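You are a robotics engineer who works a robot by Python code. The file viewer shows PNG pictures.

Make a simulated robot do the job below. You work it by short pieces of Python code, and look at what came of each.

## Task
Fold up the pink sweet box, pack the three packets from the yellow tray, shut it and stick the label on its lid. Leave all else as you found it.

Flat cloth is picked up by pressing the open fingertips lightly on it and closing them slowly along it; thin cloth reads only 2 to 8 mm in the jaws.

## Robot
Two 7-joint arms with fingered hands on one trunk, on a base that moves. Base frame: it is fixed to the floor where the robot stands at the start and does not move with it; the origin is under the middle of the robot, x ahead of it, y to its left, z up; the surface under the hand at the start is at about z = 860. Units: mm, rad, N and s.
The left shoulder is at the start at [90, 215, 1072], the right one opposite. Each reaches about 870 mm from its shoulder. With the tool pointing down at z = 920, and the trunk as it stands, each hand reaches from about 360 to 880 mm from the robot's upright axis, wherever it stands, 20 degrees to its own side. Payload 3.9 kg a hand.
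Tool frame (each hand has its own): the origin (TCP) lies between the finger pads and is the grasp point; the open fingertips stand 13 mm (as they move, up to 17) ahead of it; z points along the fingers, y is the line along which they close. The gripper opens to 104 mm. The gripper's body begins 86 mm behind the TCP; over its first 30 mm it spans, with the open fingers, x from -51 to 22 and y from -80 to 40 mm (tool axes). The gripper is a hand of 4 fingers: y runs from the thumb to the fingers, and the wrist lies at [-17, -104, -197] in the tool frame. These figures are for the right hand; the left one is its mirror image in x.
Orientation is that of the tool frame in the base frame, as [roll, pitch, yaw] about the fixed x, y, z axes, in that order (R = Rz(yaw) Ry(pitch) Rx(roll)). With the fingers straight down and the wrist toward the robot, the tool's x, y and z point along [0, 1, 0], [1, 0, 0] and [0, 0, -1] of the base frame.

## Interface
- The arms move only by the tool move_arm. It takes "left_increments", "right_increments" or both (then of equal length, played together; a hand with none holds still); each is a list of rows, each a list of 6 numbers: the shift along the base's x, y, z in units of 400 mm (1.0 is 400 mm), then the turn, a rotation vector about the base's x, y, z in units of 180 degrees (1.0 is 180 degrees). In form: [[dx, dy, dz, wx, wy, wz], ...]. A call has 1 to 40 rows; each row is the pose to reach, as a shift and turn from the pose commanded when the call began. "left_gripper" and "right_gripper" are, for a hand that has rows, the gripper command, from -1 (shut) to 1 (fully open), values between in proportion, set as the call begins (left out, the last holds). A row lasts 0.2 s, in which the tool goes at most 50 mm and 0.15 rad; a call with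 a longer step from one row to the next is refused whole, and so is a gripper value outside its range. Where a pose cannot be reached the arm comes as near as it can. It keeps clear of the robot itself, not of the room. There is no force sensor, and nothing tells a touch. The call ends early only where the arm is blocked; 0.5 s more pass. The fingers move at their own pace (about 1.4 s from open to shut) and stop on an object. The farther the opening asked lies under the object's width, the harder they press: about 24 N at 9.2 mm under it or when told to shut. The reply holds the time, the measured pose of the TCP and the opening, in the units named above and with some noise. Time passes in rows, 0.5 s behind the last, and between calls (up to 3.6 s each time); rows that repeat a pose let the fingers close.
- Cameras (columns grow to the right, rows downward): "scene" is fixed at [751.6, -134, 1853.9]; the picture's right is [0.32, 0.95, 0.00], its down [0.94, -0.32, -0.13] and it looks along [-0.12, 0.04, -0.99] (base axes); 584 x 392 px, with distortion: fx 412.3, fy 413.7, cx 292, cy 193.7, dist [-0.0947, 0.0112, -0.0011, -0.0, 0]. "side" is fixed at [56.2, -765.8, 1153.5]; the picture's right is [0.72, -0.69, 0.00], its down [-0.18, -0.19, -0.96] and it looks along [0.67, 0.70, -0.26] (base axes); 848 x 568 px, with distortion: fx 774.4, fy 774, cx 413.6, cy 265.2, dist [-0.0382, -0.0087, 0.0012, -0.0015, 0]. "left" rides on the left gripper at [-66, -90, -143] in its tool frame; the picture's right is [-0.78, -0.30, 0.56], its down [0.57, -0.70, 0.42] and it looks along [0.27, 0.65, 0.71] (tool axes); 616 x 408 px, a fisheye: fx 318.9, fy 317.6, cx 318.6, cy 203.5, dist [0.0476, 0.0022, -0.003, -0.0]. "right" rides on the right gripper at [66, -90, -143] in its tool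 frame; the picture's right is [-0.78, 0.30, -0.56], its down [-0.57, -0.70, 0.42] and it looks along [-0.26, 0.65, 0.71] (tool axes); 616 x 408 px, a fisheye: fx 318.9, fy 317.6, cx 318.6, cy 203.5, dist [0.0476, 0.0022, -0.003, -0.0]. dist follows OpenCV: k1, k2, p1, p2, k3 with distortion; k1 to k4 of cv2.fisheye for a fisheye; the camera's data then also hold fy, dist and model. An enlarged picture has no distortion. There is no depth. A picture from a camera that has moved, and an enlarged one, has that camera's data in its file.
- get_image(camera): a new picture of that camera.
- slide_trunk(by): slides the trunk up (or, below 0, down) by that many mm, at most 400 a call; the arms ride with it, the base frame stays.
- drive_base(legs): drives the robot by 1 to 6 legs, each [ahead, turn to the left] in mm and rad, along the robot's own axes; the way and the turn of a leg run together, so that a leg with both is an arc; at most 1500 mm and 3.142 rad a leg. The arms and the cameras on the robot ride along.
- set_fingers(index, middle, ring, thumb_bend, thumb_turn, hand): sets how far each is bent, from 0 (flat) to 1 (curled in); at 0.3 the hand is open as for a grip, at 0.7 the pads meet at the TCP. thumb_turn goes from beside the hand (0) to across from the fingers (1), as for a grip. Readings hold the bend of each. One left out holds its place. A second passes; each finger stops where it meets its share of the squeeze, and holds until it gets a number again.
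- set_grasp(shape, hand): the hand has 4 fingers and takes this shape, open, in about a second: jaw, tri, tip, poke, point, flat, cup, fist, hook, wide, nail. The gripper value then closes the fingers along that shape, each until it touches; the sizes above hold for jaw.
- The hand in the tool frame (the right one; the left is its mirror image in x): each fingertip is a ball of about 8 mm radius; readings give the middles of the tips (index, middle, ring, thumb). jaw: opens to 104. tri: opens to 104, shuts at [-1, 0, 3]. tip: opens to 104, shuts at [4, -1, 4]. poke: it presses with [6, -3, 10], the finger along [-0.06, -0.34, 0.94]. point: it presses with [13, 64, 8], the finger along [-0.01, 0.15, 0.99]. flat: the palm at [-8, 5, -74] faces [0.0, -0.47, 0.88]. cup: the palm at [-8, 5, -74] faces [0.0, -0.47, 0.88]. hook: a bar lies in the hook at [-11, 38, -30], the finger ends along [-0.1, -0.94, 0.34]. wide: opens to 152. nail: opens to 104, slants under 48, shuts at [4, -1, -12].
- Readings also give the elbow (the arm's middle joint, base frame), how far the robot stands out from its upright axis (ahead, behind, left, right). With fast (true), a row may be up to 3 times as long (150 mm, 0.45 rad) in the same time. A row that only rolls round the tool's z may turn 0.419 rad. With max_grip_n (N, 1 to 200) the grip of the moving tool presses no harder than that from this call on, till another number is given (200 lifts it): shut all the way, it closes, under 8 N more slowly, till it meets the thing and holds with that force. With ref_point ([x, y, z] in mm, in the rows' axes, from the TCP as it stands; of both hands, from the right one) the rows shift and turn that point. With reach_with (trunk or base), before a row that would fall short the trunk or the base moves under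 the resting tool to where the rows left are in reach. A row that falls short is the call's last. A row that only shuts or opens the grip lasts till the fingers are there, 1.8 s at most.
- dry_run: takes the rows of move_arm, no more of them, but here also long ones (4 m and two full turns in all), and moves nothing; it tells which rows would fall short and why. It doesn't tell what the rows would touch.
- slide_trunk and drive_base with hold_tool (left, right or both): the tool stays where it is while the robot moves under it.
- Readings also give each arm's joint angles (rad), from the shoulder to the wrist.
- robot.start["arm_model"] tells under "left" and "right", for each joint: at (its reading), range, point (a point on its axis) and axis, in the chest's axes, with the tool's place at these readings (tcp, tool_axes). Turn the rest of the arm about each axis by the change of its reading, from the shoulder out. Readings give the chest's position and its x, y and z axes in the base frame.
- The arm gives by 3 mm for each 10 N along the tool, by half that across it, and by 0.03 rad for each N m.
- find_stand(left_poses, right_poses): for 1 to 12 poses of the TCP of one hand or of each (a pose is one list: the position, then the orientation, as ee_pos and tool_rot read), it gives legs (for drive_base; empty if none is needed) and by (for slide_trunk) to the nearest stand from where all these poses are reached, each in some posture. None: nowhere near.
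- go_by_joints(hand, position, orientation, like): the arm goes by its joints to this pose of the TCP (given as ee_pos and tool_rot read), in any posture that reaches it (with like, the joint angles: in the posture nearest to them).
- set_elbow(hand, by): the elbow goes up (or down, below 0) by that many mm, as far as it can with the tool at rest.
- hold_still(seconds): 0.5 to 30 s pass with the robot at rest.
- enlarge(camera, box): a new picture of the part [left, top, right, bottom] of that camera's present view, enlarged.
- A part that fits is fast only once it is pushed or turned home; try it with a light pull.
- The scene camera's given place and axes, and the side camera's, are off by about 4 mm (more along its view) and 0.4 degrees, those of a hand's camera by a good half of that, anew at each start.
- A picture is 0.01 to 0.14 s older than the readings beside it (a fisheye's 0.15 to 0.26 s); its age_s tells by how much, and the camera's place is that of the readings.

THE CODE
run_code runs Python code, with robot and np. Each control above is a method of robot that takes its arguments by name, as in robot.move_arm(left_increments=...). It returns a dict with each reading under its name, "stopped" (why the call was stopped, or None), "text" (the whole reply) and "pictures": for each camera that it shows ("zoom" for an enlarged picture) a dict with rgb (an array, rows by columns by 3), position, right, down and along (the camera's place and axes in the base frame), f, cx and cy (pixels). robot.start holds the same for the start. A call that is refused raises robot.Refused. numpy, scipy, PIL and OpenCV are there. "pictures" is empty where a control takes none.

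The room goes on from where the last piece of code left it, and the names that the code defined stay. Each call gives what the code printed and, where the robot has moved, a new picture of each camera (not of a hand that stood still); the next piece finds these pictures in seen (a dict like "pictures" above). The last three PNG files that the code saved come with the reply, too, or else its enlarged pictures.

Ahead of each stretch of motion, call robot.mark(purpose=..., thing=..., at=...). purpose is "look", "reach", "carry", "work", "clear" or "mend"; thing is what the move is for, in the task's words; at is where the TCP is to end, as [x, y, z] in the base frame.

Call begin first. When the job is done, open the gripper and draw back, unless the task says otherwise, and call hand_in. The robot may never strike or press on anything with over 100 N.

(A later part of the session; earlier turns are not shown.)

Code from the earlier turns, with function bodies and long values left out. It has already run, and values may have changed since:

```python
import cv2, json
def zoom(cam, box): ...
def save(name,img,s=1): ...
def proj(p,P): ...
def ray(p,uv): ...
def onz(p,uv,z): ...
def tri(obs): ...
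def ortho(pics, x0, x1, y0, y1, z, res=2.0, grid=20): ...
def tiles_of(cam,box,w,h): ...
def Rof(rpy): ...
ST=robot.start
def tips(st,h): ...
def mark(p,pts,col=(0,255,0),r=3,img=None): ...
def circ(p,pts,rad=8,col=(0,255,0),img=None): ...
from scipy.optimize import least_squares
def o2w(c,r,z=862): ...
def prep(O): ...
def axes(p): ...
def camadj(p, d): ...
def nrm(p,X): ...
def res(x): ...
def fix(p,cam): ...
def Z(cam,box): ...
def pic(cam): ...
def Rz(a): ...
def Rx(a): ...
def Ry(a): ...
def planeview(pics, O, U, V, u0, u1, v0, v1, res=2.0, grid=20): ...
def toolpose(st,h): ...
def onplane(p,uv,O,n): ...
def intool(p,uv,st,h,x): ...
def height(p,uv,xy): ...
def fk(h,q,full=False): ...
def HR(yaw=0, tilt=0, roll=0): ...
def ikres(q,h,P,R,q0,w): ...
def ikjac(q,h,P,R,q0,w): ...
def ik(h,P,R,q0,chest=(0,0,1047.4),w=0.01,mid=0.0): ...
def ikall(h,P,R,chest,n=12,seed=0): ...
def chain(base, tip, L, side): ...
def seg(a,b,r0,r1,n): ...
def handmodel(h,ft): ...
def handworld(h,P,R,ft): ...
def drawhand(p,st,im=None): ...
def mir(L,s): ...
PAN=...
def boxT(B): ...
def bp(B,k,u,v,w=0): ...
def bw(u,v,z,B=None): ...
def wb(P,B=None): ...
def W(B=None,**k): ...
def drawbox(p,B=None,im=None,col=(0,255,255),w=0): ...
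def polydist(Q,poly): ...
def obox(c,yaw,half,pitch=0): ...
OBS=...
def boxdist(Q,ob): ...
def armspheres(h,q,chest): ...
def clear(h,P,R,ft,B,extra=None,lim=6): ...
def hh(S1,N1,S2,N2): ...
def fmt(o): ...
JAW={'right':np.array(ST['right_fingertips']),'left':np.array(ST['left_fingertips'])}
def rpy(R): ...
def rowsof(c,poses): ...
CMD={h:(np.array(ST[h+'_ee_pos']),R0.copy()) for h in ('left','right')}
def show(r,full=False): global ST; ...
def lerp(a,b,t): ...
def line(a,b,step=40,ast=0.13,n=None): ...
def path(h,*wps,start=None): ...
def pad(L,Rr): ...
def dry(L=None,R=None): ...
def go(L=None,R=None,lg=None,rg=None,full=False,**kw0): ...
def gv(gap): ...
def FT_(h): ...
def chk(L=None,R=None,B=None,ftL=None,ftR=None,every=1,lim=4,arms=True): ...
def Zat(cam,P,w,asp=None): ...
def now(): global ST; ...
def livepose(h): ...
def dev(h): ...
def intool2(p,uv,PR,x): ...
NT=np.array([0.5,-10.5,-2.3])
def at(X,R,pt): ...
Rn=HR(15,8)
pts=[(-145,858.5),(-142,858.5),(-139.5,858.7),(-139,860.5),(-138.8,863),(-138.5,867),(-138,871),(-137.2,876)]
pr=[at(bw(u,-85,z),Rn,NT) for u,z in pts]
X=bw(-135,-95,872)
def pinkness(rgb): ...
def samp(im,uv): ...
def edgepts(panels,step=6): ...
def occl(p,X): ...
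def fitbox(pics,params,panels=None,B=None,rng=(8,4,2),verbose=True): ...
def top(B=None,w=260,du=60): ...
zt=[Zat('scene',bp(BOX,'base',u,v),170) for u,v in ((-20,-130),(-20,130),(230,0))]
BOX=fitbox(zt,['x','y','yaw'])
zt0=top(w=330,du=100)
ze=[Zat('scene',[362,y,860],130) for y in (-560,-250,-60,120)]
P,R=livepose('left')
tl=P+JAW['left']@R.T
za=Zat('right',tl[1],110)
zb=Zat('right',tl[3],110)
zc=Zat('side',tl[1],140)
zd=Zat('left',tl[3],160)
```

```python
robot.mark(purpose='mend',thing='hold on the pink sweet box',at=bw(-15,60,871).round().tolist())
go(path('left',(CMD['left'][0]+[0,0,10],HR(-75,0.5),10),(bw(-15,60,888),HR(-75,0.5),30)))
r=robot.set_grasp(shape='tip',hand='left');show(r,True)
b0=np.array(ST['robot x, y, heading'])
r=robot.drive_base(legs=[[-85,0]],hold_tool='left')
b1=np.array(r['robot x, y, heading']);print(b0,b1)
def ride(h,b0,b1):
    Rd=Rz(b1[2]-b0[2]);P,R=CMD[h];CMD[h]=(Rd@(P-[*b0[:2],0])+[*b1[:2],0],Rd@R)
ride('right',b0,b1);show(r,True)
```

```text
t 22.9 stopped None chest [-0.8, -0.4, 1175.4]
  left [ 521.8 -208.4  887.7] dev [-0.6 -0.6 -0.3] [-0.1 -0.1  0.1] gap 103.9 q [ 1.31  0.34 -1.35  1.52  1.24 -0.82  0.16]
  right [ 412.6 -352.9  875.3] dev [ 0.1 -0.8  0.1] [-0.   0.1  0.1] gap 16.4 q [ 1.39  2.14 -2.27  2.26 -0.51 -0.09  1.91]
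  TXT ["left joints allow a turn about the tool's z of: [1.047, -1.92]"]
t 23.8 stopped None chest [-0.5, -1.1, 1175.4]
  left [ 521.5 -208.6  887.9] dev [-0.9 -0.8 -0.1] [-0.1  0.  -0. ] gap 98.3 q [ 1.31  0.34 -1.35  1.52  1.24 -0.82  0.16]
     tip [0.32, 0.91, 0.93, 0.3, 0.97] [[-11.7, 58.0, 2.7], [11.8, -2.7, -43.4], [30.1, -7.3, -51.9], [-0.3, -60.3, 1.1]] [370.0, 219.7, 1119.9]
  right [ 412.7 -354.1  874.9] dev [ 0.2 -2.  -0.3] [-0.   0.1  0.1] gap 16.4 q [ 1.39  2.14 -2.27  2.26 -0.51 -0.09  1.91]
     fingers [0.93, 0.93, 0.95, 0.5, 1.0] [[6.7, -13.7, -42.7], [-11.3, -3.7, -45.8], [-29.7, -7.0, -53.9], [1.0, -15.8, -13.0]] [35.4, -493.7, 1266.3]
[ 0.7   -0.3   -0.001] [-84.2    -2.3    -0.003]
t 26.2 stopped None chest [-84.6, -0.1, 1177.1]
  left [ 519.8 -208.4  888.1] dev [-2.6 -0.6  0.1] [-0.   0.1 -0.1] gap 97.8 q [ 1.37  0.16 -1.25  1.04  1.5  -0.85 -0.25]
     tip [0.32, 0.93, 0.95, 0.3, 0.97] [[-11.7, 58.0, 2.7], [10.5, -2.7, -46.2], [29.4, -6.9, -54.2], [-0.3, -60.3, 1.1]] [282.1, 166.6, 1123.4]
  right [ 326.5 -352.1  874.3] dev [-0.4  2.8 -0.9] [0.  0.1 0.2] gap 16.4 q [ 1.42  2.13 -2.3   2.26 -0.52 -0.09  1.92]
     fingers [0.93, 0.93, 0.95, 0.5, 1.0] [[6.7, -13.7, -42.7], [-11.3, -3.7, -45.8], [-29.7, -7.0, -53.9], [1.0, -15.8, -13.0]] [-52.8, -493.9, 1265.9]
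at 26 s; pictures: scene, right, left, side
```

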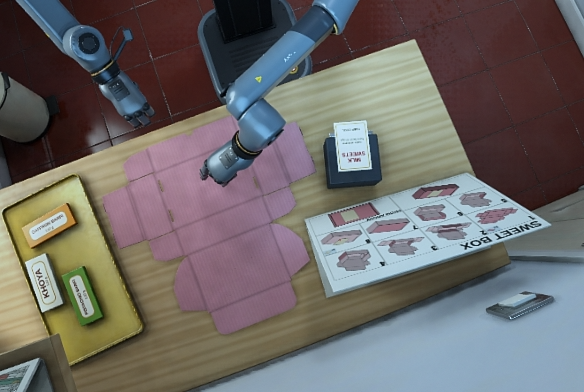

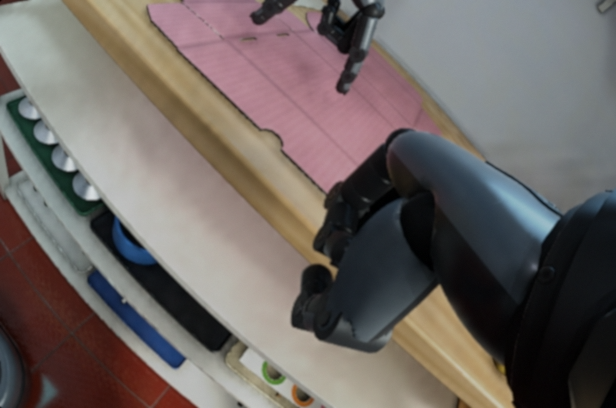

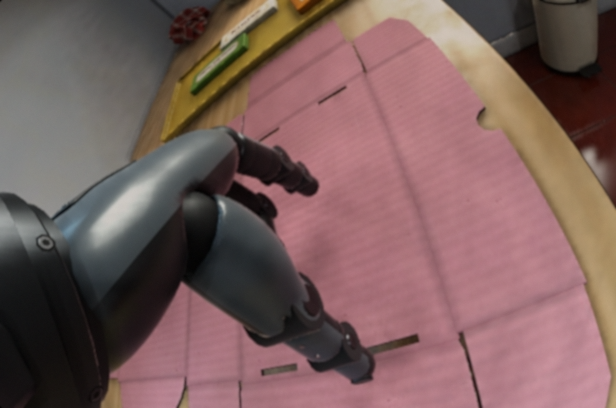

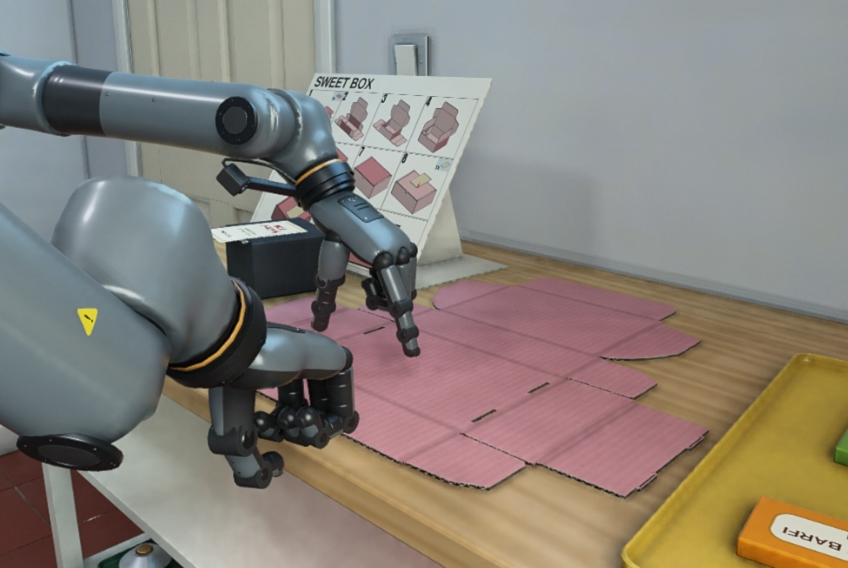

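```python
import re
def cmdpos(h):
    t=robot.dry_run(**{h+'_increments':[[0]*6]})['text'];L=[l for l in t.split('\n') if l.startswith(h+' fingertips')][0]
    X=np.array(json.loads(L.split('): ')[1]));return (X-FT_(h)@CMD[h][1].T).mean(0)
for h in ('left','right'):
    print(h,CMD[h][0],[cmdpos(h) for i in range(2)],np.mean([livepose(h)[0] for i in range(3)],0))
CMD['right']=(cmdpos('right'),Rz(0.002)@CMD['right'][1]);CMD['left']=(cmdpos('left'),CMD['left'][1])
B1=W(x=415,y=-266,yaw=1.4)
TB=np.array([1.0,-15.8,-13.0])
pl=path('left',(bw(-15,60,876),HR(-75,0.5),6),(bw(-15,60,870.5),HR(-75,0.5),2.8))
n0=len(pl)
pl+=path('left',(bw(-15,60,870.5,B1),HR(-76,0.5),14),start=pl[-1])
Rt=HR(25,3)
pr=path('right',(*at(bw(-162,-85,872,B1),Rt,TB),12),(*at(bw(-162,-85,849,B1),Rt,TB),12))
chk(pl,pr,B=[BOX]*n0+[W(x=540-125*(i+1)/(len(pl)-n0)) for i in range(len(pl)-n0)],every=2)
dry(pl,pr)
```

```text
left [ 522.434 -207.802  888.   ] [array([ 520.087, -209.132,  887.877]), array([ 520.087, -209.132,  887.877])] [ 520.164 -208.857  888.392]
right [ 326.865 -354.911  875.184] [array([ 325.705, -353.509,  875.177]), array([ 325.705, -353.509,  875.177])] [ 325.756 -353.866  873.702]
0  |L  |R  
2  |L thumbtip/sideL:3 thumbtip/base:3 indextip/base:3 |R  
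4  |L thumbtip/sideL:-3 indextip/base:-2 thumbtip/base:-2 thumbtip/table:0 indextip/table:1 index/base:3 thumb/sideL:3 thumb/base:3 |R  
6  |L thumbtip/sideL:-3 indextip/base:-2 thumbtip/base:-2 thumbtip/table:0 indextip/table:1 index/base:3 thumb/sideL:3 thumb/base:3 |R  
8  |L thumbtip/sideL:-3 indextip/base:-2 thumbtip/base:-2 thumbtip/table:0 indextip/table:1 index/base:3 thumb/sideL:3 thumb/base:3 |R  
10  |L thumbtip/sideL:-3 indextip/base:-2 thumbtip/base:-2 thumbtip/table:0 indextip/table:1 index/base:3 thumb/sideL:3 thumb/base:3 |R  
12  |L thumbtip/sideL:-3 indextip/base:-2 thumbtip/base:-2 thumbtip/table:0 indextip/table:1 index/base:3 thumb/sideL:3 thumb/base:4 |R middle/front:-4 index/front:-0 ring/front:-0 
13  |L thumbtip/sideL:-3 indextip/base:-2 thumbtip/base:-2 thumbtip/table:0 indextip/table:1 index/base:3 thumb/sideL:3 thumb/base:4 |R middle/front:-5 index/front:-3 ring/front:-0 
q end [ 1.25  0.36 -1.38  1.64  1.11 -0.82  0.26] [ 1.52  2.2  -2.55  2.29 -0.32 -0.    1.45]
DRY ['every row is in reach']
at 30 s; pictures: scene, side
```

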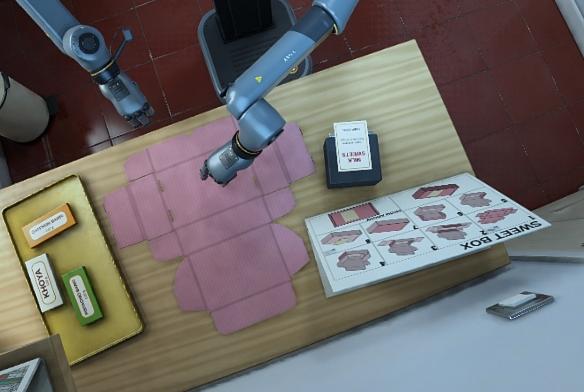

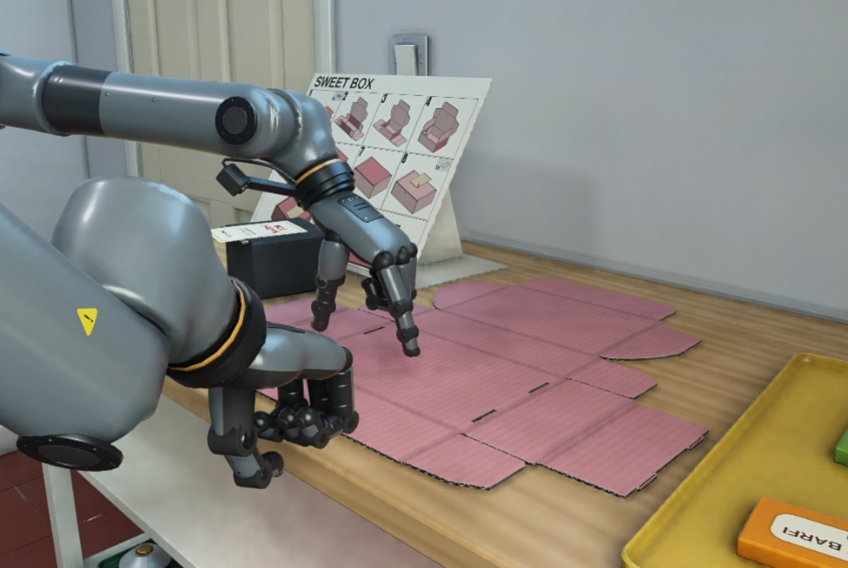

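```python
za=Zat('side',tips(ST,'right').mean(0),260)
im=za['rgb'].copy();S,N=handworld('right',*toolpose(ST,'right'),FT_('right'))
for s,n in zip(S,N):
    if n.startswith(('ring','thumb')): circ(za,s[:3],s[3],img=im)
save('a.png',np.vstack([za['rgb'],im]),1.2)
S,N=handmodel('right',FT_('right'))
for nm in ('index','middle','ring','thumb'): print(nm,[S[i].round().tolist() for i in range(len(S)) if N[i].startswith(nm)][6::4]) 
```

```text
index [[10.0, 23.0, -34.0, 10.0], [8.0, -2.0, -30.0, 10.0]]
middle [[-11.0, 31.0, -32.0, 10.0], [-11.0, 5.0, -30.0, 10.0]]
ring [[-33.0, 23.0, -35.0, 10.0], [-31.0, -2.0, -38.0, 10.0]]
thumb [[0.0, -48.0, -54.0, 13.0], [1.0, -34.0, -22.0, 12.0]]
at 32 s; pictures: a.png
```

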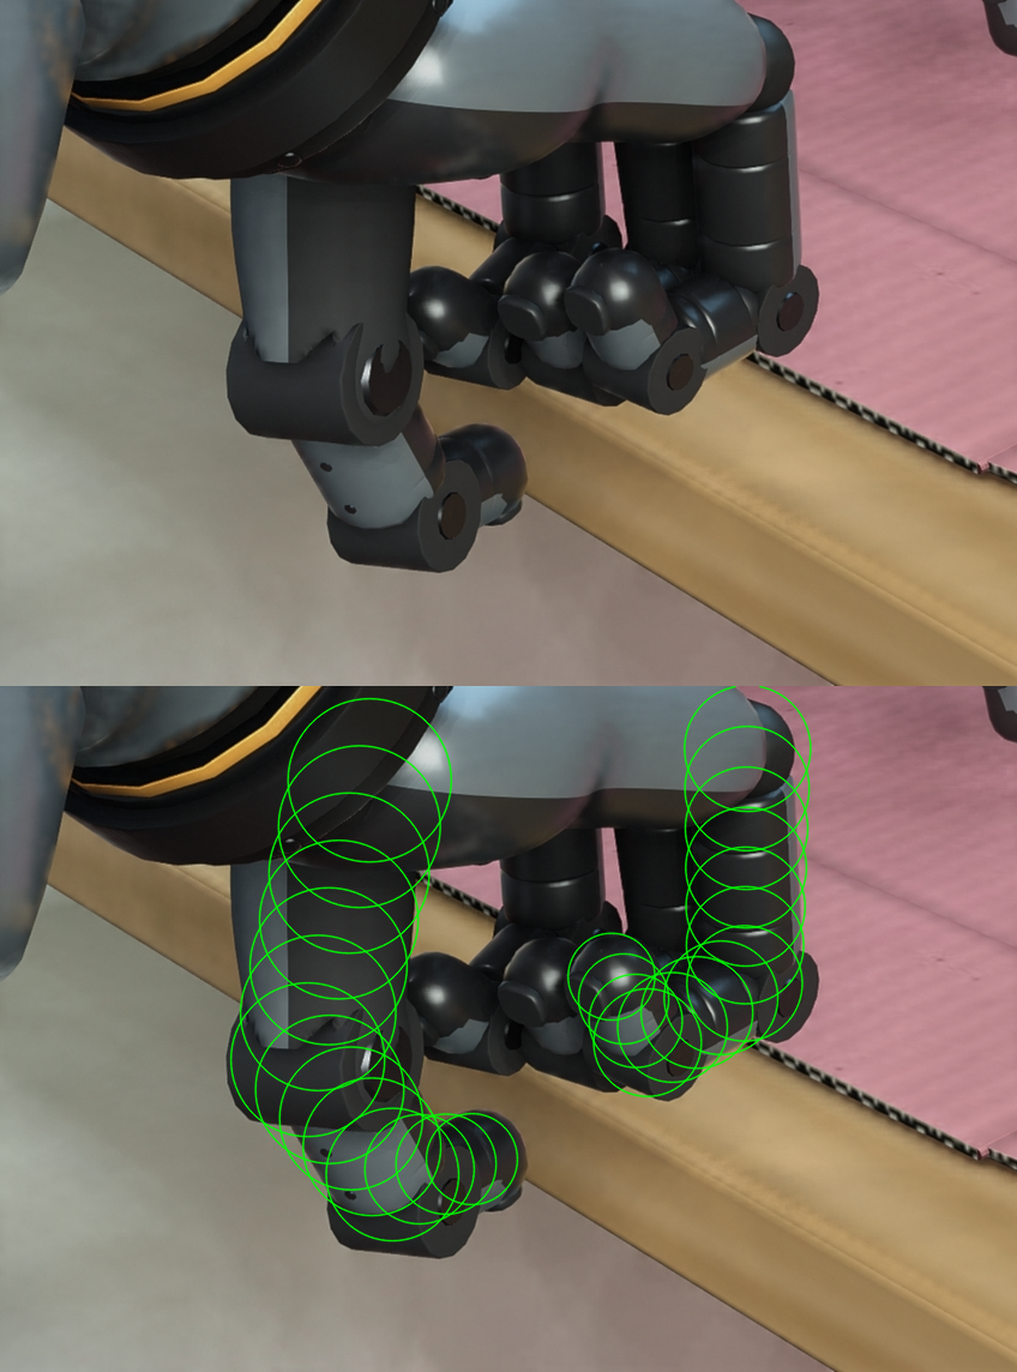

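```python
Rt=HR(22,13)
pl=path('left',(bw(-15,60,876),HR(-75,0.5),6),(bw(-15,60,870.5),HR(-75,0.5),2.8))
pr=path('right',(*at(bw(-162,-92,872,B1),Rt,TB),16))
pr2=path('right',(*at(bw(-162,-92,848,B1),Rt,TB),12),start=pr[-1])
if dry(pl,pr+pr2):
    robot.mark(purpose='reach',thing='base of the pink sweet box',at=pl[-1][0].round().tolist())
    go(pl,pr,full=True)
    r=robot.set_fingers(index=0,middle=0,ring=0,hand='right');show(r,True)
```

```text
DRY ['right hand would fall short: row 2, 3, 4, 5, 6 (row 2: joint 3 at its end (1 is at the shoulder); short by 6.0 mm and 0.017 rad; another posture of the arm reaches the last pose; with reach_with the robot looks for a place from which the rows are in reach)']
at 34 s; pictures: scene, side
```

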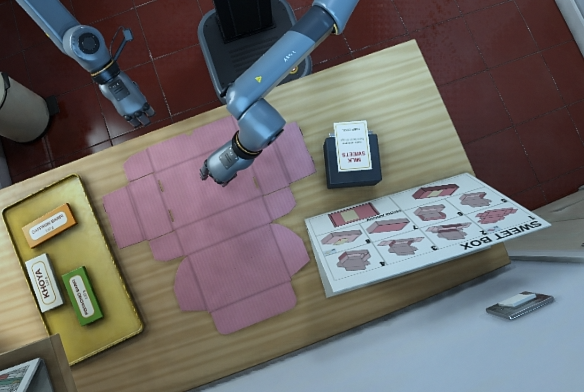

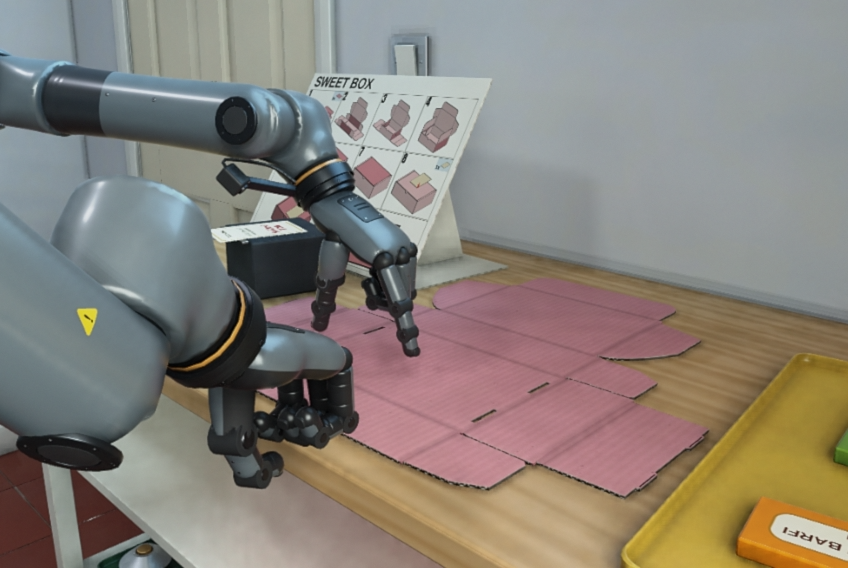

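```python
for yw,tl in ((30,12),(38,12),(45,12),(10,12),(0,12)):
    Rt=HR(yw,tl)
    pr=path('right',(*at(bw(-160,-95,872,B1),Rt,TB),16),(*at(bw(-160,-95,848,B1),Rt,TB),12),(*at(bw(-131,-95,848,B1),Rt,TB),12),(*at(bw(-65,-95,1000,B1),Rt,TB),30),(*at(bw(-131,-95,852,B1),Rt,TB),30),(*at(bw(-110,-95,905,B1),Rt,TB),30),(*at(bw(-60,-95,915,B1),Rt,TB),30))
    print(yw,tl,len(pr));dry(None,pr)
```

```text
30 12 25
DRY ['right hand would fall short: row 2, 8, 9 (row 2: joint 3 at its end (1 is at the shoulder); short by 7.0 mm and 0.035 rad; another posture of the arm reaches the last pose; with reach_with the robot looks for a place from which the rows are in reach)']
38 12 25
DRY ['every row is in reach']
45 12 26
DRY ['every row is in reach']
10 12 25
DRY ['every row is in reach']
0 12 25
DRY ['every row is in reach']
at 37 s; pictures: scene, side
```

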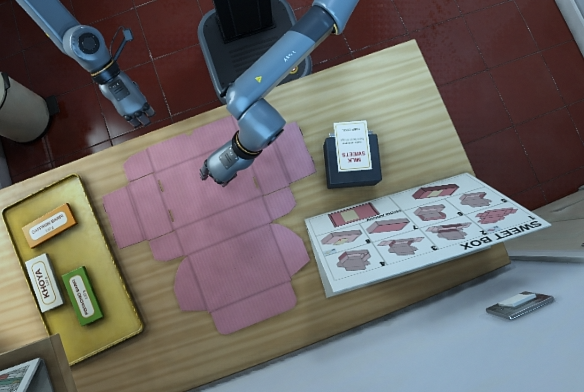

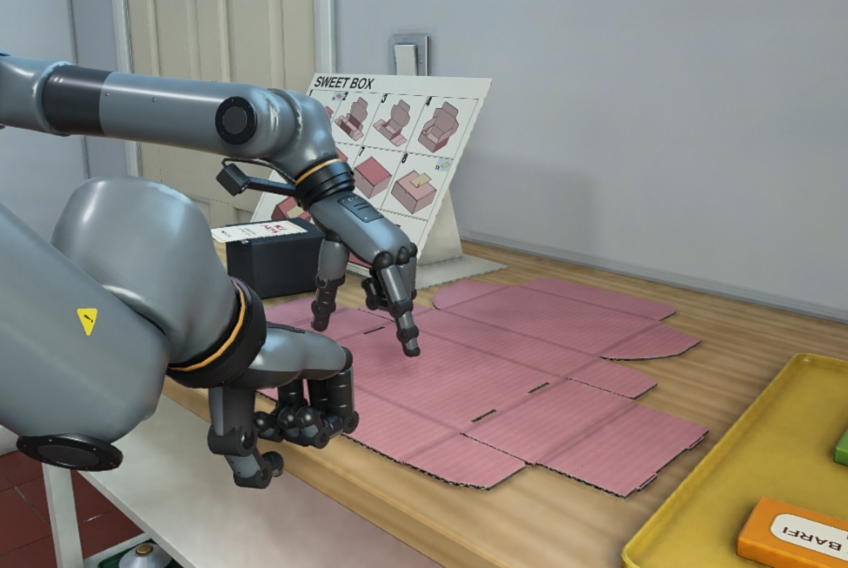

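```python
Rt=HR(7,13)
pl=path('left',(bw(-15,60,876),HR(-75,0.5),6),(bw(-15,60,870.5),HR(-75,0.5),2.8))
pr=path('right',(*at(bw(-160,-92,872,B1),Rt,TB),16))
pr2=path('right',(*at(bw(-160,-92,848,B1),Rt,TB),12),start=pr[-1])
if dry(pl,pr+pr2):
    robot.mark(purpose='reach',thing='base of the pink sweet box',at=pl[-1][0].round().tolist())
    go(pl,pr,full=True)
    r=robot.set_fingers(index=0,middle=0,ring=0,hand='right');show(r,True)
```

```text
DRY ['every row is in reach']
t 40.1 stopped None chest [-85.0, -0.6, 1178.0]
  left [ 522.1 -208.6  871.4] dev [-0.3 -0.8  0.9] [-0.   0.1 -0.1] gap 96.5 q [ 1.35  0.13 -1.25  0.99  1.5  -0.83 -0.28]
     tip [0.32, 0.93, 0.95, 0.31, 0.97] [[-11.7, 58.0, 2.7], [10.5, -2.7, -46.2], [29.4, -6.9, -54.2], [0.0, -60.3, 1.5]] [282.0, 158.1, 1120.5]
  right [ 276.3 -361.1  862.3] dev [ 0.7 -0.5 -0.6] [-0.1 -0.   0.1] gap 16.4 q [ 1.6   2.37 -2.58  2.28 -1.13 -0.13  2.38]
     fingers [0.93, 0.93, 0.95, 0.5, 1.0] [[6.7, -13.7, -42.7], [-11.3, -3.7, -45.8], [-29.7, -7.0, -53.9], [1.0, -15.8, -13.0]] [-116.3, -474.3, 1246.8]
  TXT ["left joints allow a turn about the tool's z of: [0.175, -1.745]", "right joints allow a turn about the tool's z of: [0.524, 0.0]"]
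t 41.4 stopped None chest [-85.2, -0.6, 1178.0]
  left [ 521.7 -209.4  872.8] dev [-0.7 -1.6  2.3] [-0.1  0.  -0.1] gap 95.9 q [ 1.35  0.13 -1.25  1.    1.5  -0.83 -0.28]
     tip [0.35, 0.93, 0.95, 0.29, 0.98] [[-11.5, 54.4, 2.7], [10.5, -2.7, -46.2], [29.4, -6.9, -54.2], [0.1, -61.2, 1.3]] [278.1, 159.3, 1119.0]
  right [ 276.2 -361.2  862.3] dev [ 0.6 -0.6 -0.6] [-0.1 -0.   0.1] gap 4.5 q [ 1.59  2.37 -2.58  2.28 -1.13 -0.13  2.38]
     fingers [0.79, 0.79, 0.81, 0.5, 1.0] [[7.0, 2.0, -19.6], [-11.2, 8.6, -23.2], [-30.6, 1.0, -31.7], [1.0, -15.8, -13.0]] [-116.3, -474.3, 1246.8]
at 41 s; pictures: scene, right, left, side
```

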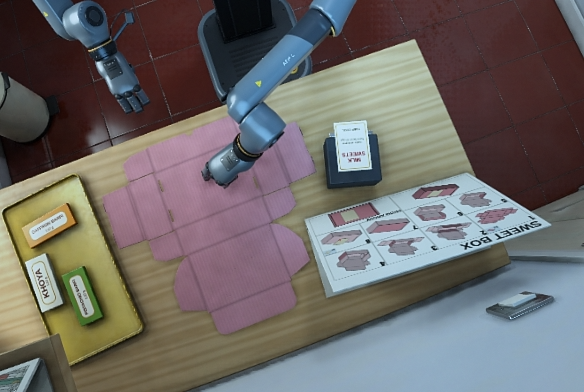

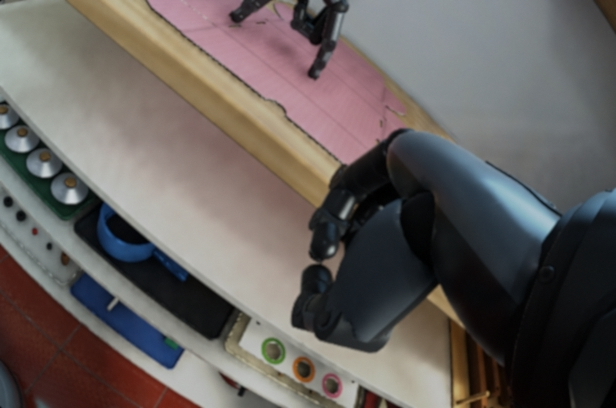

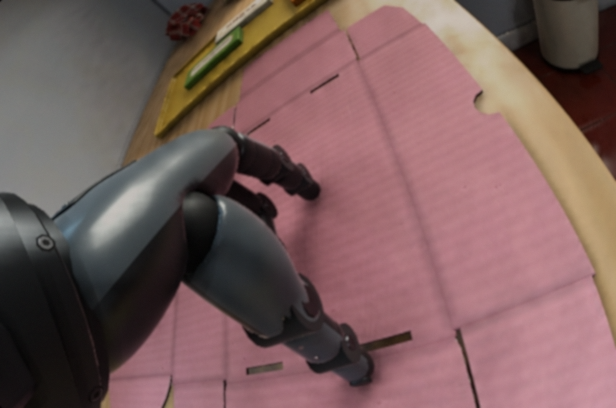

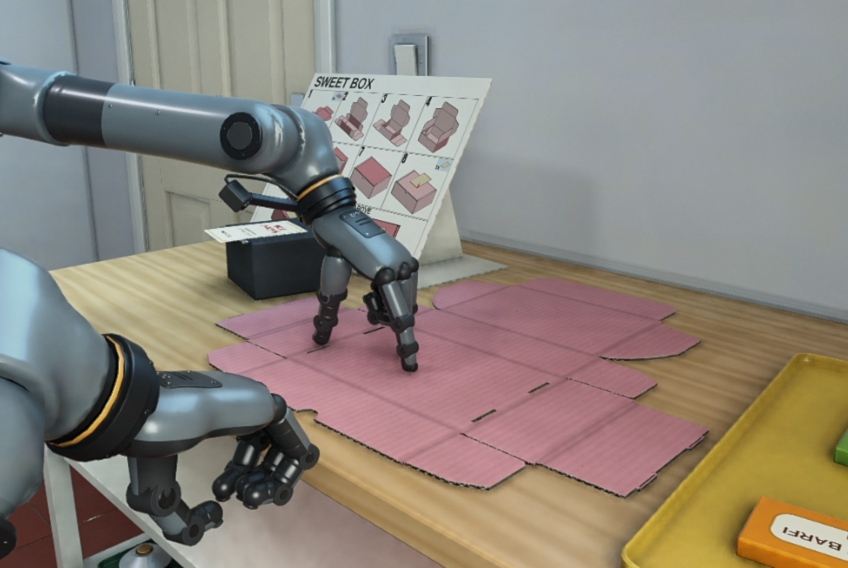

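```python
def livetips(h):
    t=robot.dry_run(**{h+'_increments':[[0]*6]})['text'];L=[l for l in t.split('\n') if l.startswith(h+' fingertips')][0]
    X=np.array(json.loads(L.split('): ')[1]));return (X-CMD[h][0])@CMD[h][1]
print(livetips('right').round(1));print(livetips('left').round(1));print(dev('left'))
```

```text
[[ 11.9  50.6  -4.9]
 [-10.7  54.   -5.1]
 [-33.3  42.2 -10.9]
 [  0.9 -16.1 -13.1]]
[[-11.5  48.9   4.9]
 [ 10.7  -2.7 -46.5]
 [ 30.5  -6.7 -54.6]
 [ -0.9 -60.1   1. ]]
(array([-0.8, -1.1,  4.1]), array([-0.77, -0.06, -0.05]))
at 43 s; pictures: scene, right, left, side
```

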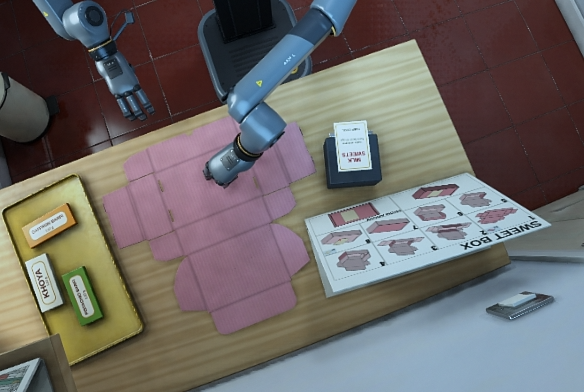

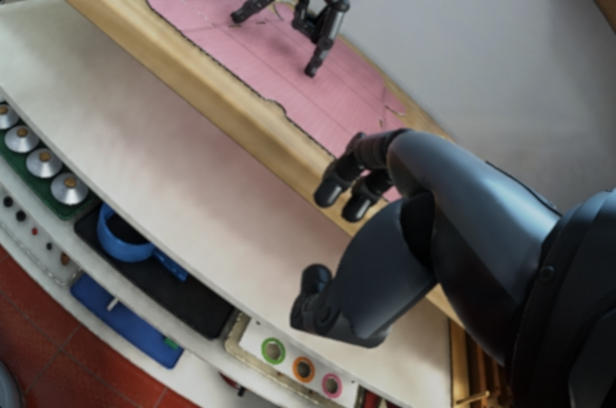

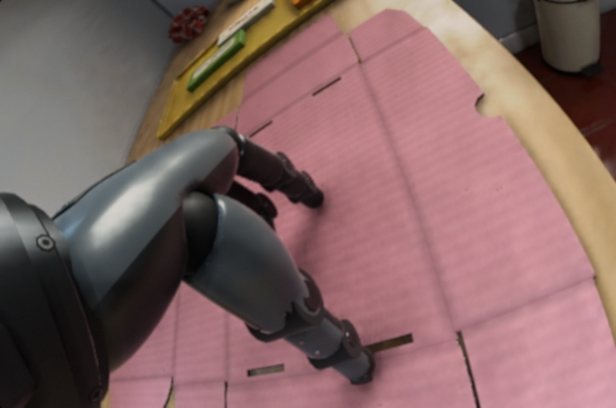

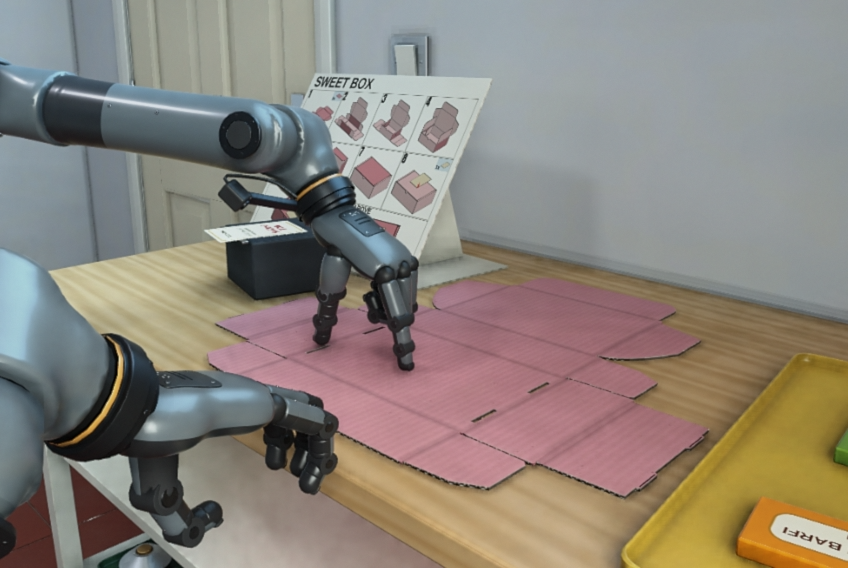

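```python
r=robot.set_fingers(index=0.36,thumb_bend=0.3,hand='left');show(r,True)
```

```text
t 44.1 stopped None chest [-85.4, -0.6, 1178.0]
  left [ 522.1 -209.9  872.9] dev [-0.3 -2.1  2.4] [-0.9 -0.1 -0.1] gap 98.5 q [ 1.34  0.13 -1.25  1.    1.5  -0.82 -0.28]
     fingers [0.37, 0.93, 0.95, 0.27, 0.98] [[-11.2, 48.0, 5.9], [10.5, -2.7, -46.2], [29.4, -6.9, -54.2], [0.9, -64.5, 0.5]] [278.3, 158.8, 1117.4]
  right [ 275.5 -361.2  861.8] dev [-0.1 -0.6 -1.1] [-0.1 -0.   0.1] gap 84.1 q [ 1.59  2.37 -2.58  2.28 -1.13 -0.13  2.38]
     fingers [0.14, 0.19, 0.23, 0.5, 1.0] [[14.4, 82.8, -15.4], [-12.2, 79.0, -7.2], [-35.4, 69.8, -11.6], [1.0, -15.8, -13.0]] [-118.5, -475.1, 1246.1]
at 44 s; pictures: scene, right, side
```

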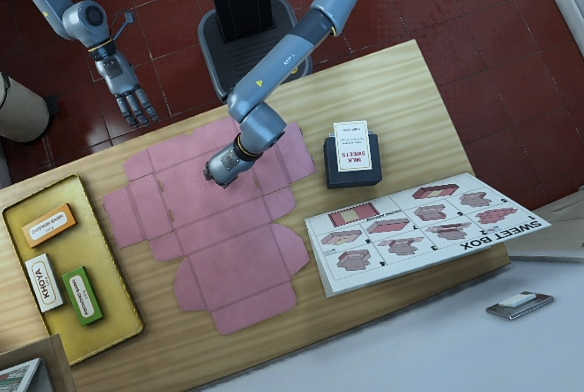

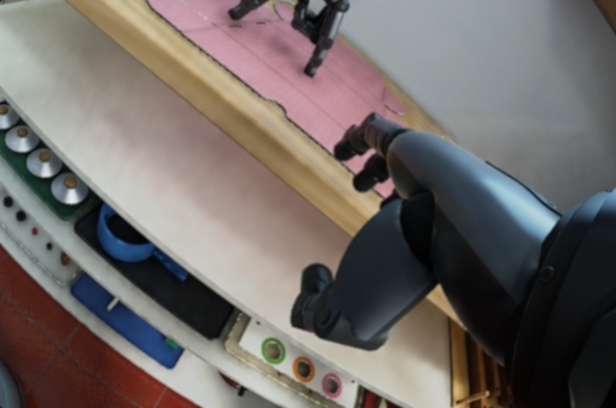

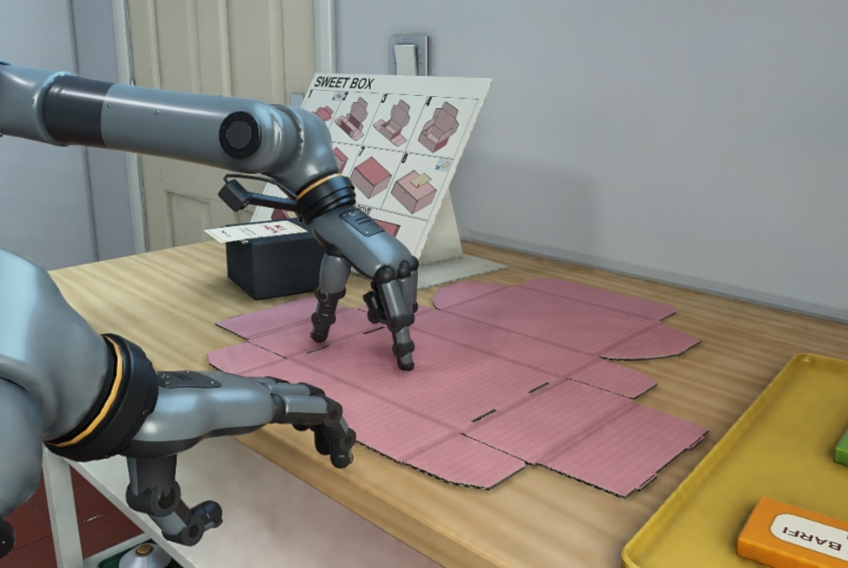

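```python
Pl=CMD['left'][0].copy();Pl[2]=871.5
pl=[(Pl,HR(-75,2.3))]*2
pe=bw(-15,60,871.5,B1)
pl+=path('left',(Pl+[-5,0,0],HR(-75,2.3),5),(pe+[5,0,0],HR(-76,2.3),15),(pe,HR(-76,2.3),5),start=pl[-1])
robot.mark(purpose='work',thing='pink sweet box, slid to the table edge',at=pe.round().tolist())
go(pl,None,full=True)
BOX=fitbox([Zat('scene',bp(B1,'base',u,v),170) for u,v in ((-20,-130),(-20,130),(230,0))],['x','y','yaw'],B=B1,rng=(14,8,4,2))
save('a.png',drawbox(top(w=330,du=100),w=1.5),2)
```

```text
t 47.0 stopped None chest [-86.4, 0.7, 1177.0]
  left [ 397.6 -206.4  872.5] dev [-0.9 -0.   1. ] [-0.1 -0.1  0. ] gap 96.5 q [ 1.23  0.38 -1.38  1.66  1.09 -0.78  0.27]
     fingers [0.37, 0.93, 0.95, 0.35, 0.98] [[-11.0, 48.5, 5.1], [10.5, -2.7, -46.2], [29.4, -6.9, -54.2], [0.7, -61.5, 0.8]] [280.7, 240.9, 1102.2]
  right [ 276.  -361.1  861.7] dev [ 0.4 -0.5 -1.2] [-0.1 -0.   0.1] gap 97.7 q [ 1.58  2.36 -2.56  2.28 -1.16 -0.14  2.42]
     fingers [0.0, 0.0, 0.01, 0.5, 1.0] [[17.4, 95.4, -23.3], [-11.1, 104.1, -18.8], [-38.7, 96.9, -23.1], [1.0, -15.8, -13.0]] [-115.2, -475.1, 1252.5]
  TXT ["left joints allow a turn about the tool's z of: [1.396, -1.92]"]
fit {'x': 416.64, 'y': -274.51, 'yaw': 3.87} n 132 inl 51
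at 47 s; pictures: scene, right, left, side, a.png
```

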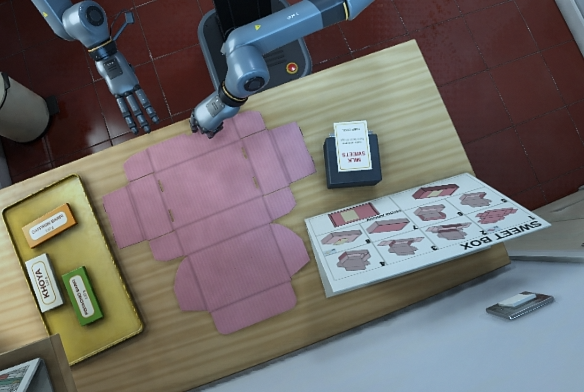

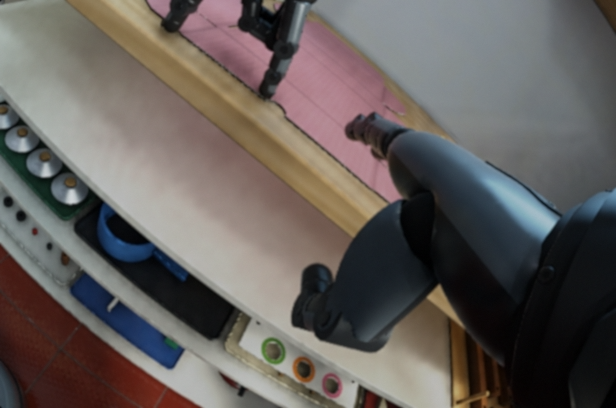

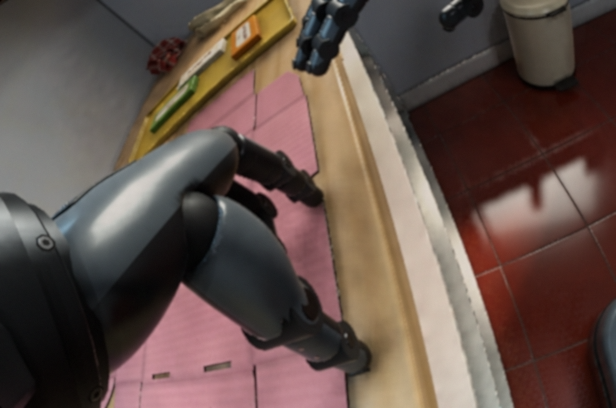

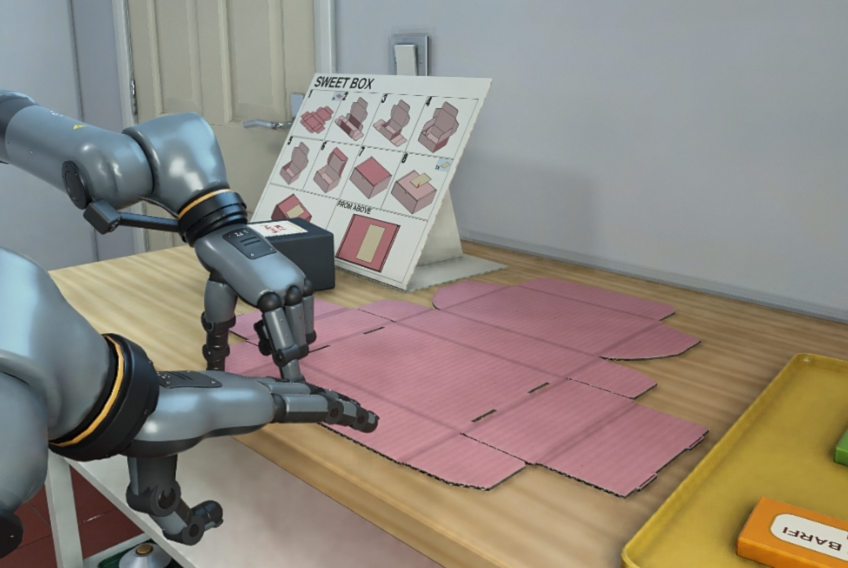

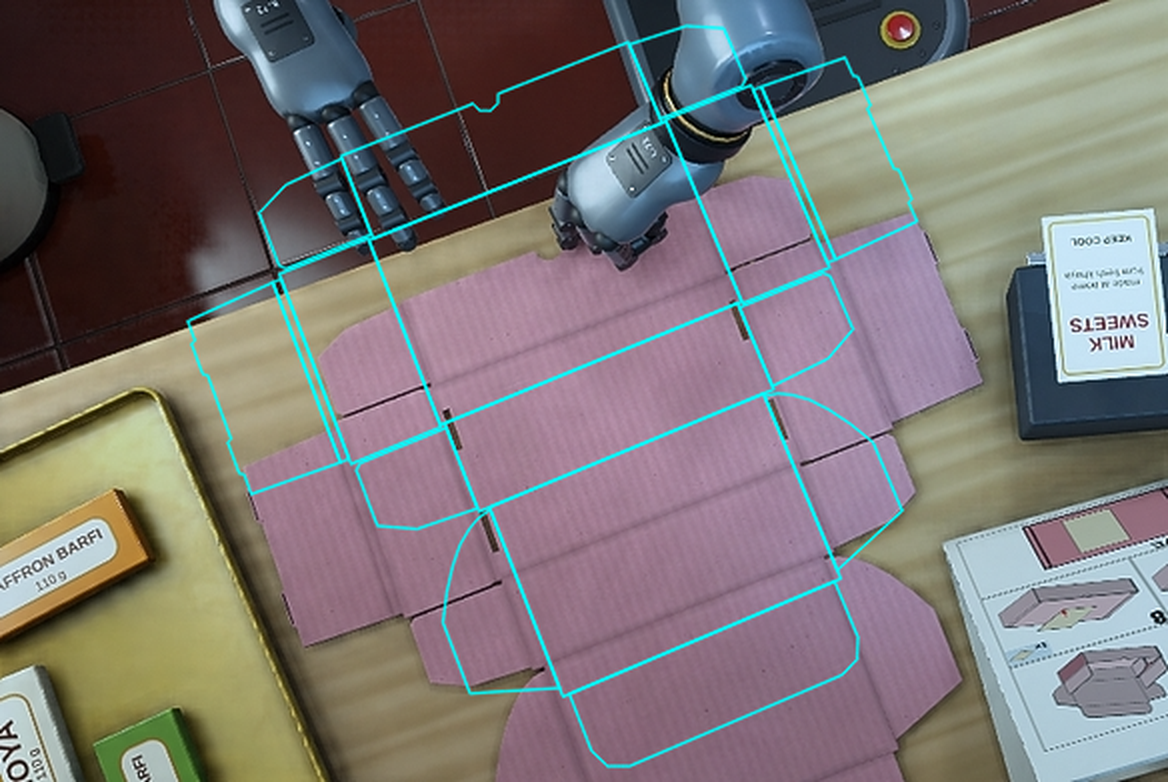

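```python
BOX=W(x=540,y=-267.1,yaw=2.44)
BOX=fitbox([Zat('scene',bp(BOX,'base',u,v),170) for u,v in ((-20,-130),(-20,130),(230,0))],['x','y','yaw'])
B1=W(x=415,y=-267,yaw=1.4)
IL=np.array([-11.2,48.3,5.3]);MR=np.array([-11.1,104.1,-18.8])
RLp=HR(-8,-10);RRp=HR(8,-24)
pl=path('left',(CMD['left'][0]+[0,0,18],CMD['left'][1],18),(*at(bw(40,190,915),RLp,IL),40),(*at(bw(84,204,885),RLp,IL),30),(*at(bw(84,204,867.3),RLp,IL),7))
pr=path('right',(CMD['right'][0]+[20,-10,50],HR(7,5),30),(*at(bw(50,-204,915),RRp,MR),40),(*at(bw(84,-204,885),RRp,MR),30),(*at(bw(84,-204,867.3),RRp,MR),7))
n=max(len(pl),len(pr));print(len(pl),len(pr))
pl2=path('left',(*at(bw(77,204,867.3,B1),RLp,IL),15),start=pl[-1]);pr2=path('right',(*at(bw(77,-204,867.3,B1),RRp,MR),15),start=pr[-1])
pl,pr=pad(pl,pr)
chk(pl+pl2,pr+pr2,B=[BOX]*n+[W(x=540-125*(i+1)/len(pl2),yaw=2.44-(i+1)/len(pl2)) for i in range(len(pl2))],lim=10)
dry(pl+pl2,pr+pr2)
```

```text
fit {'x': 539.81, 'y': -267.03, 'yaw': 2.44} n 343 inl 281
16 13
0  |L  |R  
1  |L  |R  
2  |L  |R  
3  |L  |R  
4  |L  |R  
5  |L  |R  
6  |L  |R  
7  |L  |R IK!19,0.04  
8  |L  |R IK!34,0.07  
9  |L  |R IK!49,0.10  
10  |L  |R IK!51,0.10  
11  |L  |R IK!53,0.11 middletip/table:6 middletip/inR:9 
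12  |L  |R IK!56,0.11 middletip/table:-0 indextip/sideR:4 indextip/beR:5 middletip/inR:5 middle/table:6 middle/inR:6 ringtip/table:7 indextip/table:7 indextip/rimR:7 ringtip/inR:9 middletip/rimR:10 index/sideR:10 
13  |L  |R IK!56,0.11 middletip/table:-0 indextip/sideR:4 indextip/beR:5 middletip/inR:5 middle/table:6 middle/inR:6 ringtip/table:7 indextip/table:7 indextip/rimR:7 ringtip/inR:9 middletip/rimR:10 index/sideR:10 
14  |L indextip/table:6 indextip/inL:9 |R IK!56,0.11 middletip/table:-0 indextip/sideR:4 indextip/beR:5 middletip/inR:5 middle/table:6 middle/inR:6 ringtip/table:7 indextip/table:7 indextip/rimR:7 ringtip/inR:9 middletip/rimR:10 index/sideR:10 
15  |L indextip/table:-0 index/table:5 indextip/inL:6 index/inL:9 indextip/rimL:10 |R IK!56,0.11 middletip/table:-0 indextip/sideR:4 indextip/beR:5 middletip/inR:5 middle/table:6 middle/inR:6 ringtip/table:7 indextip/table:7 indextip/rimR:7 ringtip/inR:9 middletip/rimR:10 index/sideR:10 
16  |L indextip/table:-0 indextip/inL:5 index/table:5 index/inL:8 indextip/rimL:9 |R IK!47,0.09 middletip/table:-0 indextip/sideR:4 indextip/beR:5 middle/table:6 middletip/inR:6 ringtip/table:7 middle/inR:7 indextip/table:7 indextip/rimR:8 ringtip/inR:9 index/sideR:10 index/beR:10 middletip/rimR:10 
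17  |L indextip/table:-0 indextip/inL:4 index/table:5 index/inL:8 indextip/rimL:9 |R IK!39,0.08 middletip/table:-0 indextip/sideR:4 indextip/beR:5 middle/table:6 middletip/inR:6 ringtip/table:7 middle/inR:7 indextip/table:7 indextip/rimR:8 ringtip/inR:10 index/sideR:10 index/beR:10 
18  |L indextip/table:-0 indextip/inL:3 index/table:5 index/inL:7 indextip/rimL:8 |R IK!30,0.06 middletip/table:-0 indextip/beR:4 indextip/sideR:5 middle/table:6 ringtip/table:7 middletip/inR:7 indextip/table:7 middle/inR:8 indextip/rimR:8 index/sideR:10 index/beR:10 
19  |L indextip/table:-0 indextip/inL:3 index/table:5 index/inL:7 indextip/rimL:8 |R IK!22,0.04 middletip/table:-0 indextip/beR:4 indextip/sideR:5 middle/table:6 ringtip/table:7 indextip/table:7 middletip/inR:8 indextip/rimR:8 middle/inR:8 index/beR:10 index/sideR:10 
20  |L indextip/table:-0 indextip/inL:2 index/table:5 index/inL:6 indextip/rimL:8 |R IK!14,0.03 middletip/table:-0 indextip/beR:4 indextip/sideR:5 middle/table:6 ringtip/table:7 indextip/table:7 indextip/rimR:8 middletip/inR:9 middle/inR:9 index/beR:10 index/sideR:10 
21  |L indextip/table:-0 indextip/inL:2 index/table:5 index/inL:6 indextip/rimL:7 index/rimL:10 |R IK!6,0.01 middletip/table:-0 indextip/beR:4 indextip/sideR:5 middle/table:6 ringtip/table:7 indextip/table:7 indextip/rimR:9 middletip/inR:9 middle/inR:9 index/beR:10 index/sideR:10 
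22  |L indextip/table:-0 indextip/inL:1 index/table:5 index/inL:5 indextip/rimL:7 index/rimL:10 |R middletip/table:-0 indextip/beR:4 indextip/sideR:5 middle/table:6 ringtip/table:7 indextip/table:7 indextip/rimR:9 index/beR:10 middle/inR:10 middletip/inR:10 index/sideR:10 
23  |L indextip/table:-0 indextip/inL:0 index/inL:5 index/table:5 indextip/rimL:6 index/rimL:9 |R middletip/table:-0 indextip/beR:4 indextip/sideR:5 middle/table:6 ringtip/table:7 indextip/table:7 indextip/rimR:9 index/beR:10 
24  |L indextip/inL:-0 indextip/table:-0 index/inL:4 index/table:5 indextip/rimL:6 index/rimL:9 |R middletip/table:-0 indextip/beR:4 indextip/sideR:6 middle/table:6 ringtip/table:7 indextip/table:7 indextip/rimR:10 index/beR:10 
25  |L indextip/inL:-0 indextip/table:-0 index/inL:4 index/table:5 indextip/rimL:6 index/rimL:9 |R middletip/inR:-1 middletip/table:-0 middle/inR:3 indextip/sideR:4 ringtip/inR:5 middletip/rimR:6 middle/table:6 ringtip/table:7 indextip/rimR:7 indextip/table:7 indextip/beR:8 middle/rimR:9 ring/inR:9 index/sideR:10 
q end [ 1.14  0.62 -1.32  1.89  0.77 -1.4   1.4 ] [-0.94  2.43  0.07  1.47 -0.35  0.62  2.48]
DRY ['right hand would fall short: row 8, 9, 10, 11, 12, 13, 14, 15, 16, 17, 18, 19, 20, 21 (row 8: joint 1, 2 at its end (1 is at the shoulder); short by 17.0 mm and 0.035 rad; another posture of the arm reaches the last pose; with reach_with the robot looks for a place from which the rows are in reach)']
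at 47 s; pictures: scene, side, 205_zoom.png, 206_zoom.png, 207_zoom.png
```

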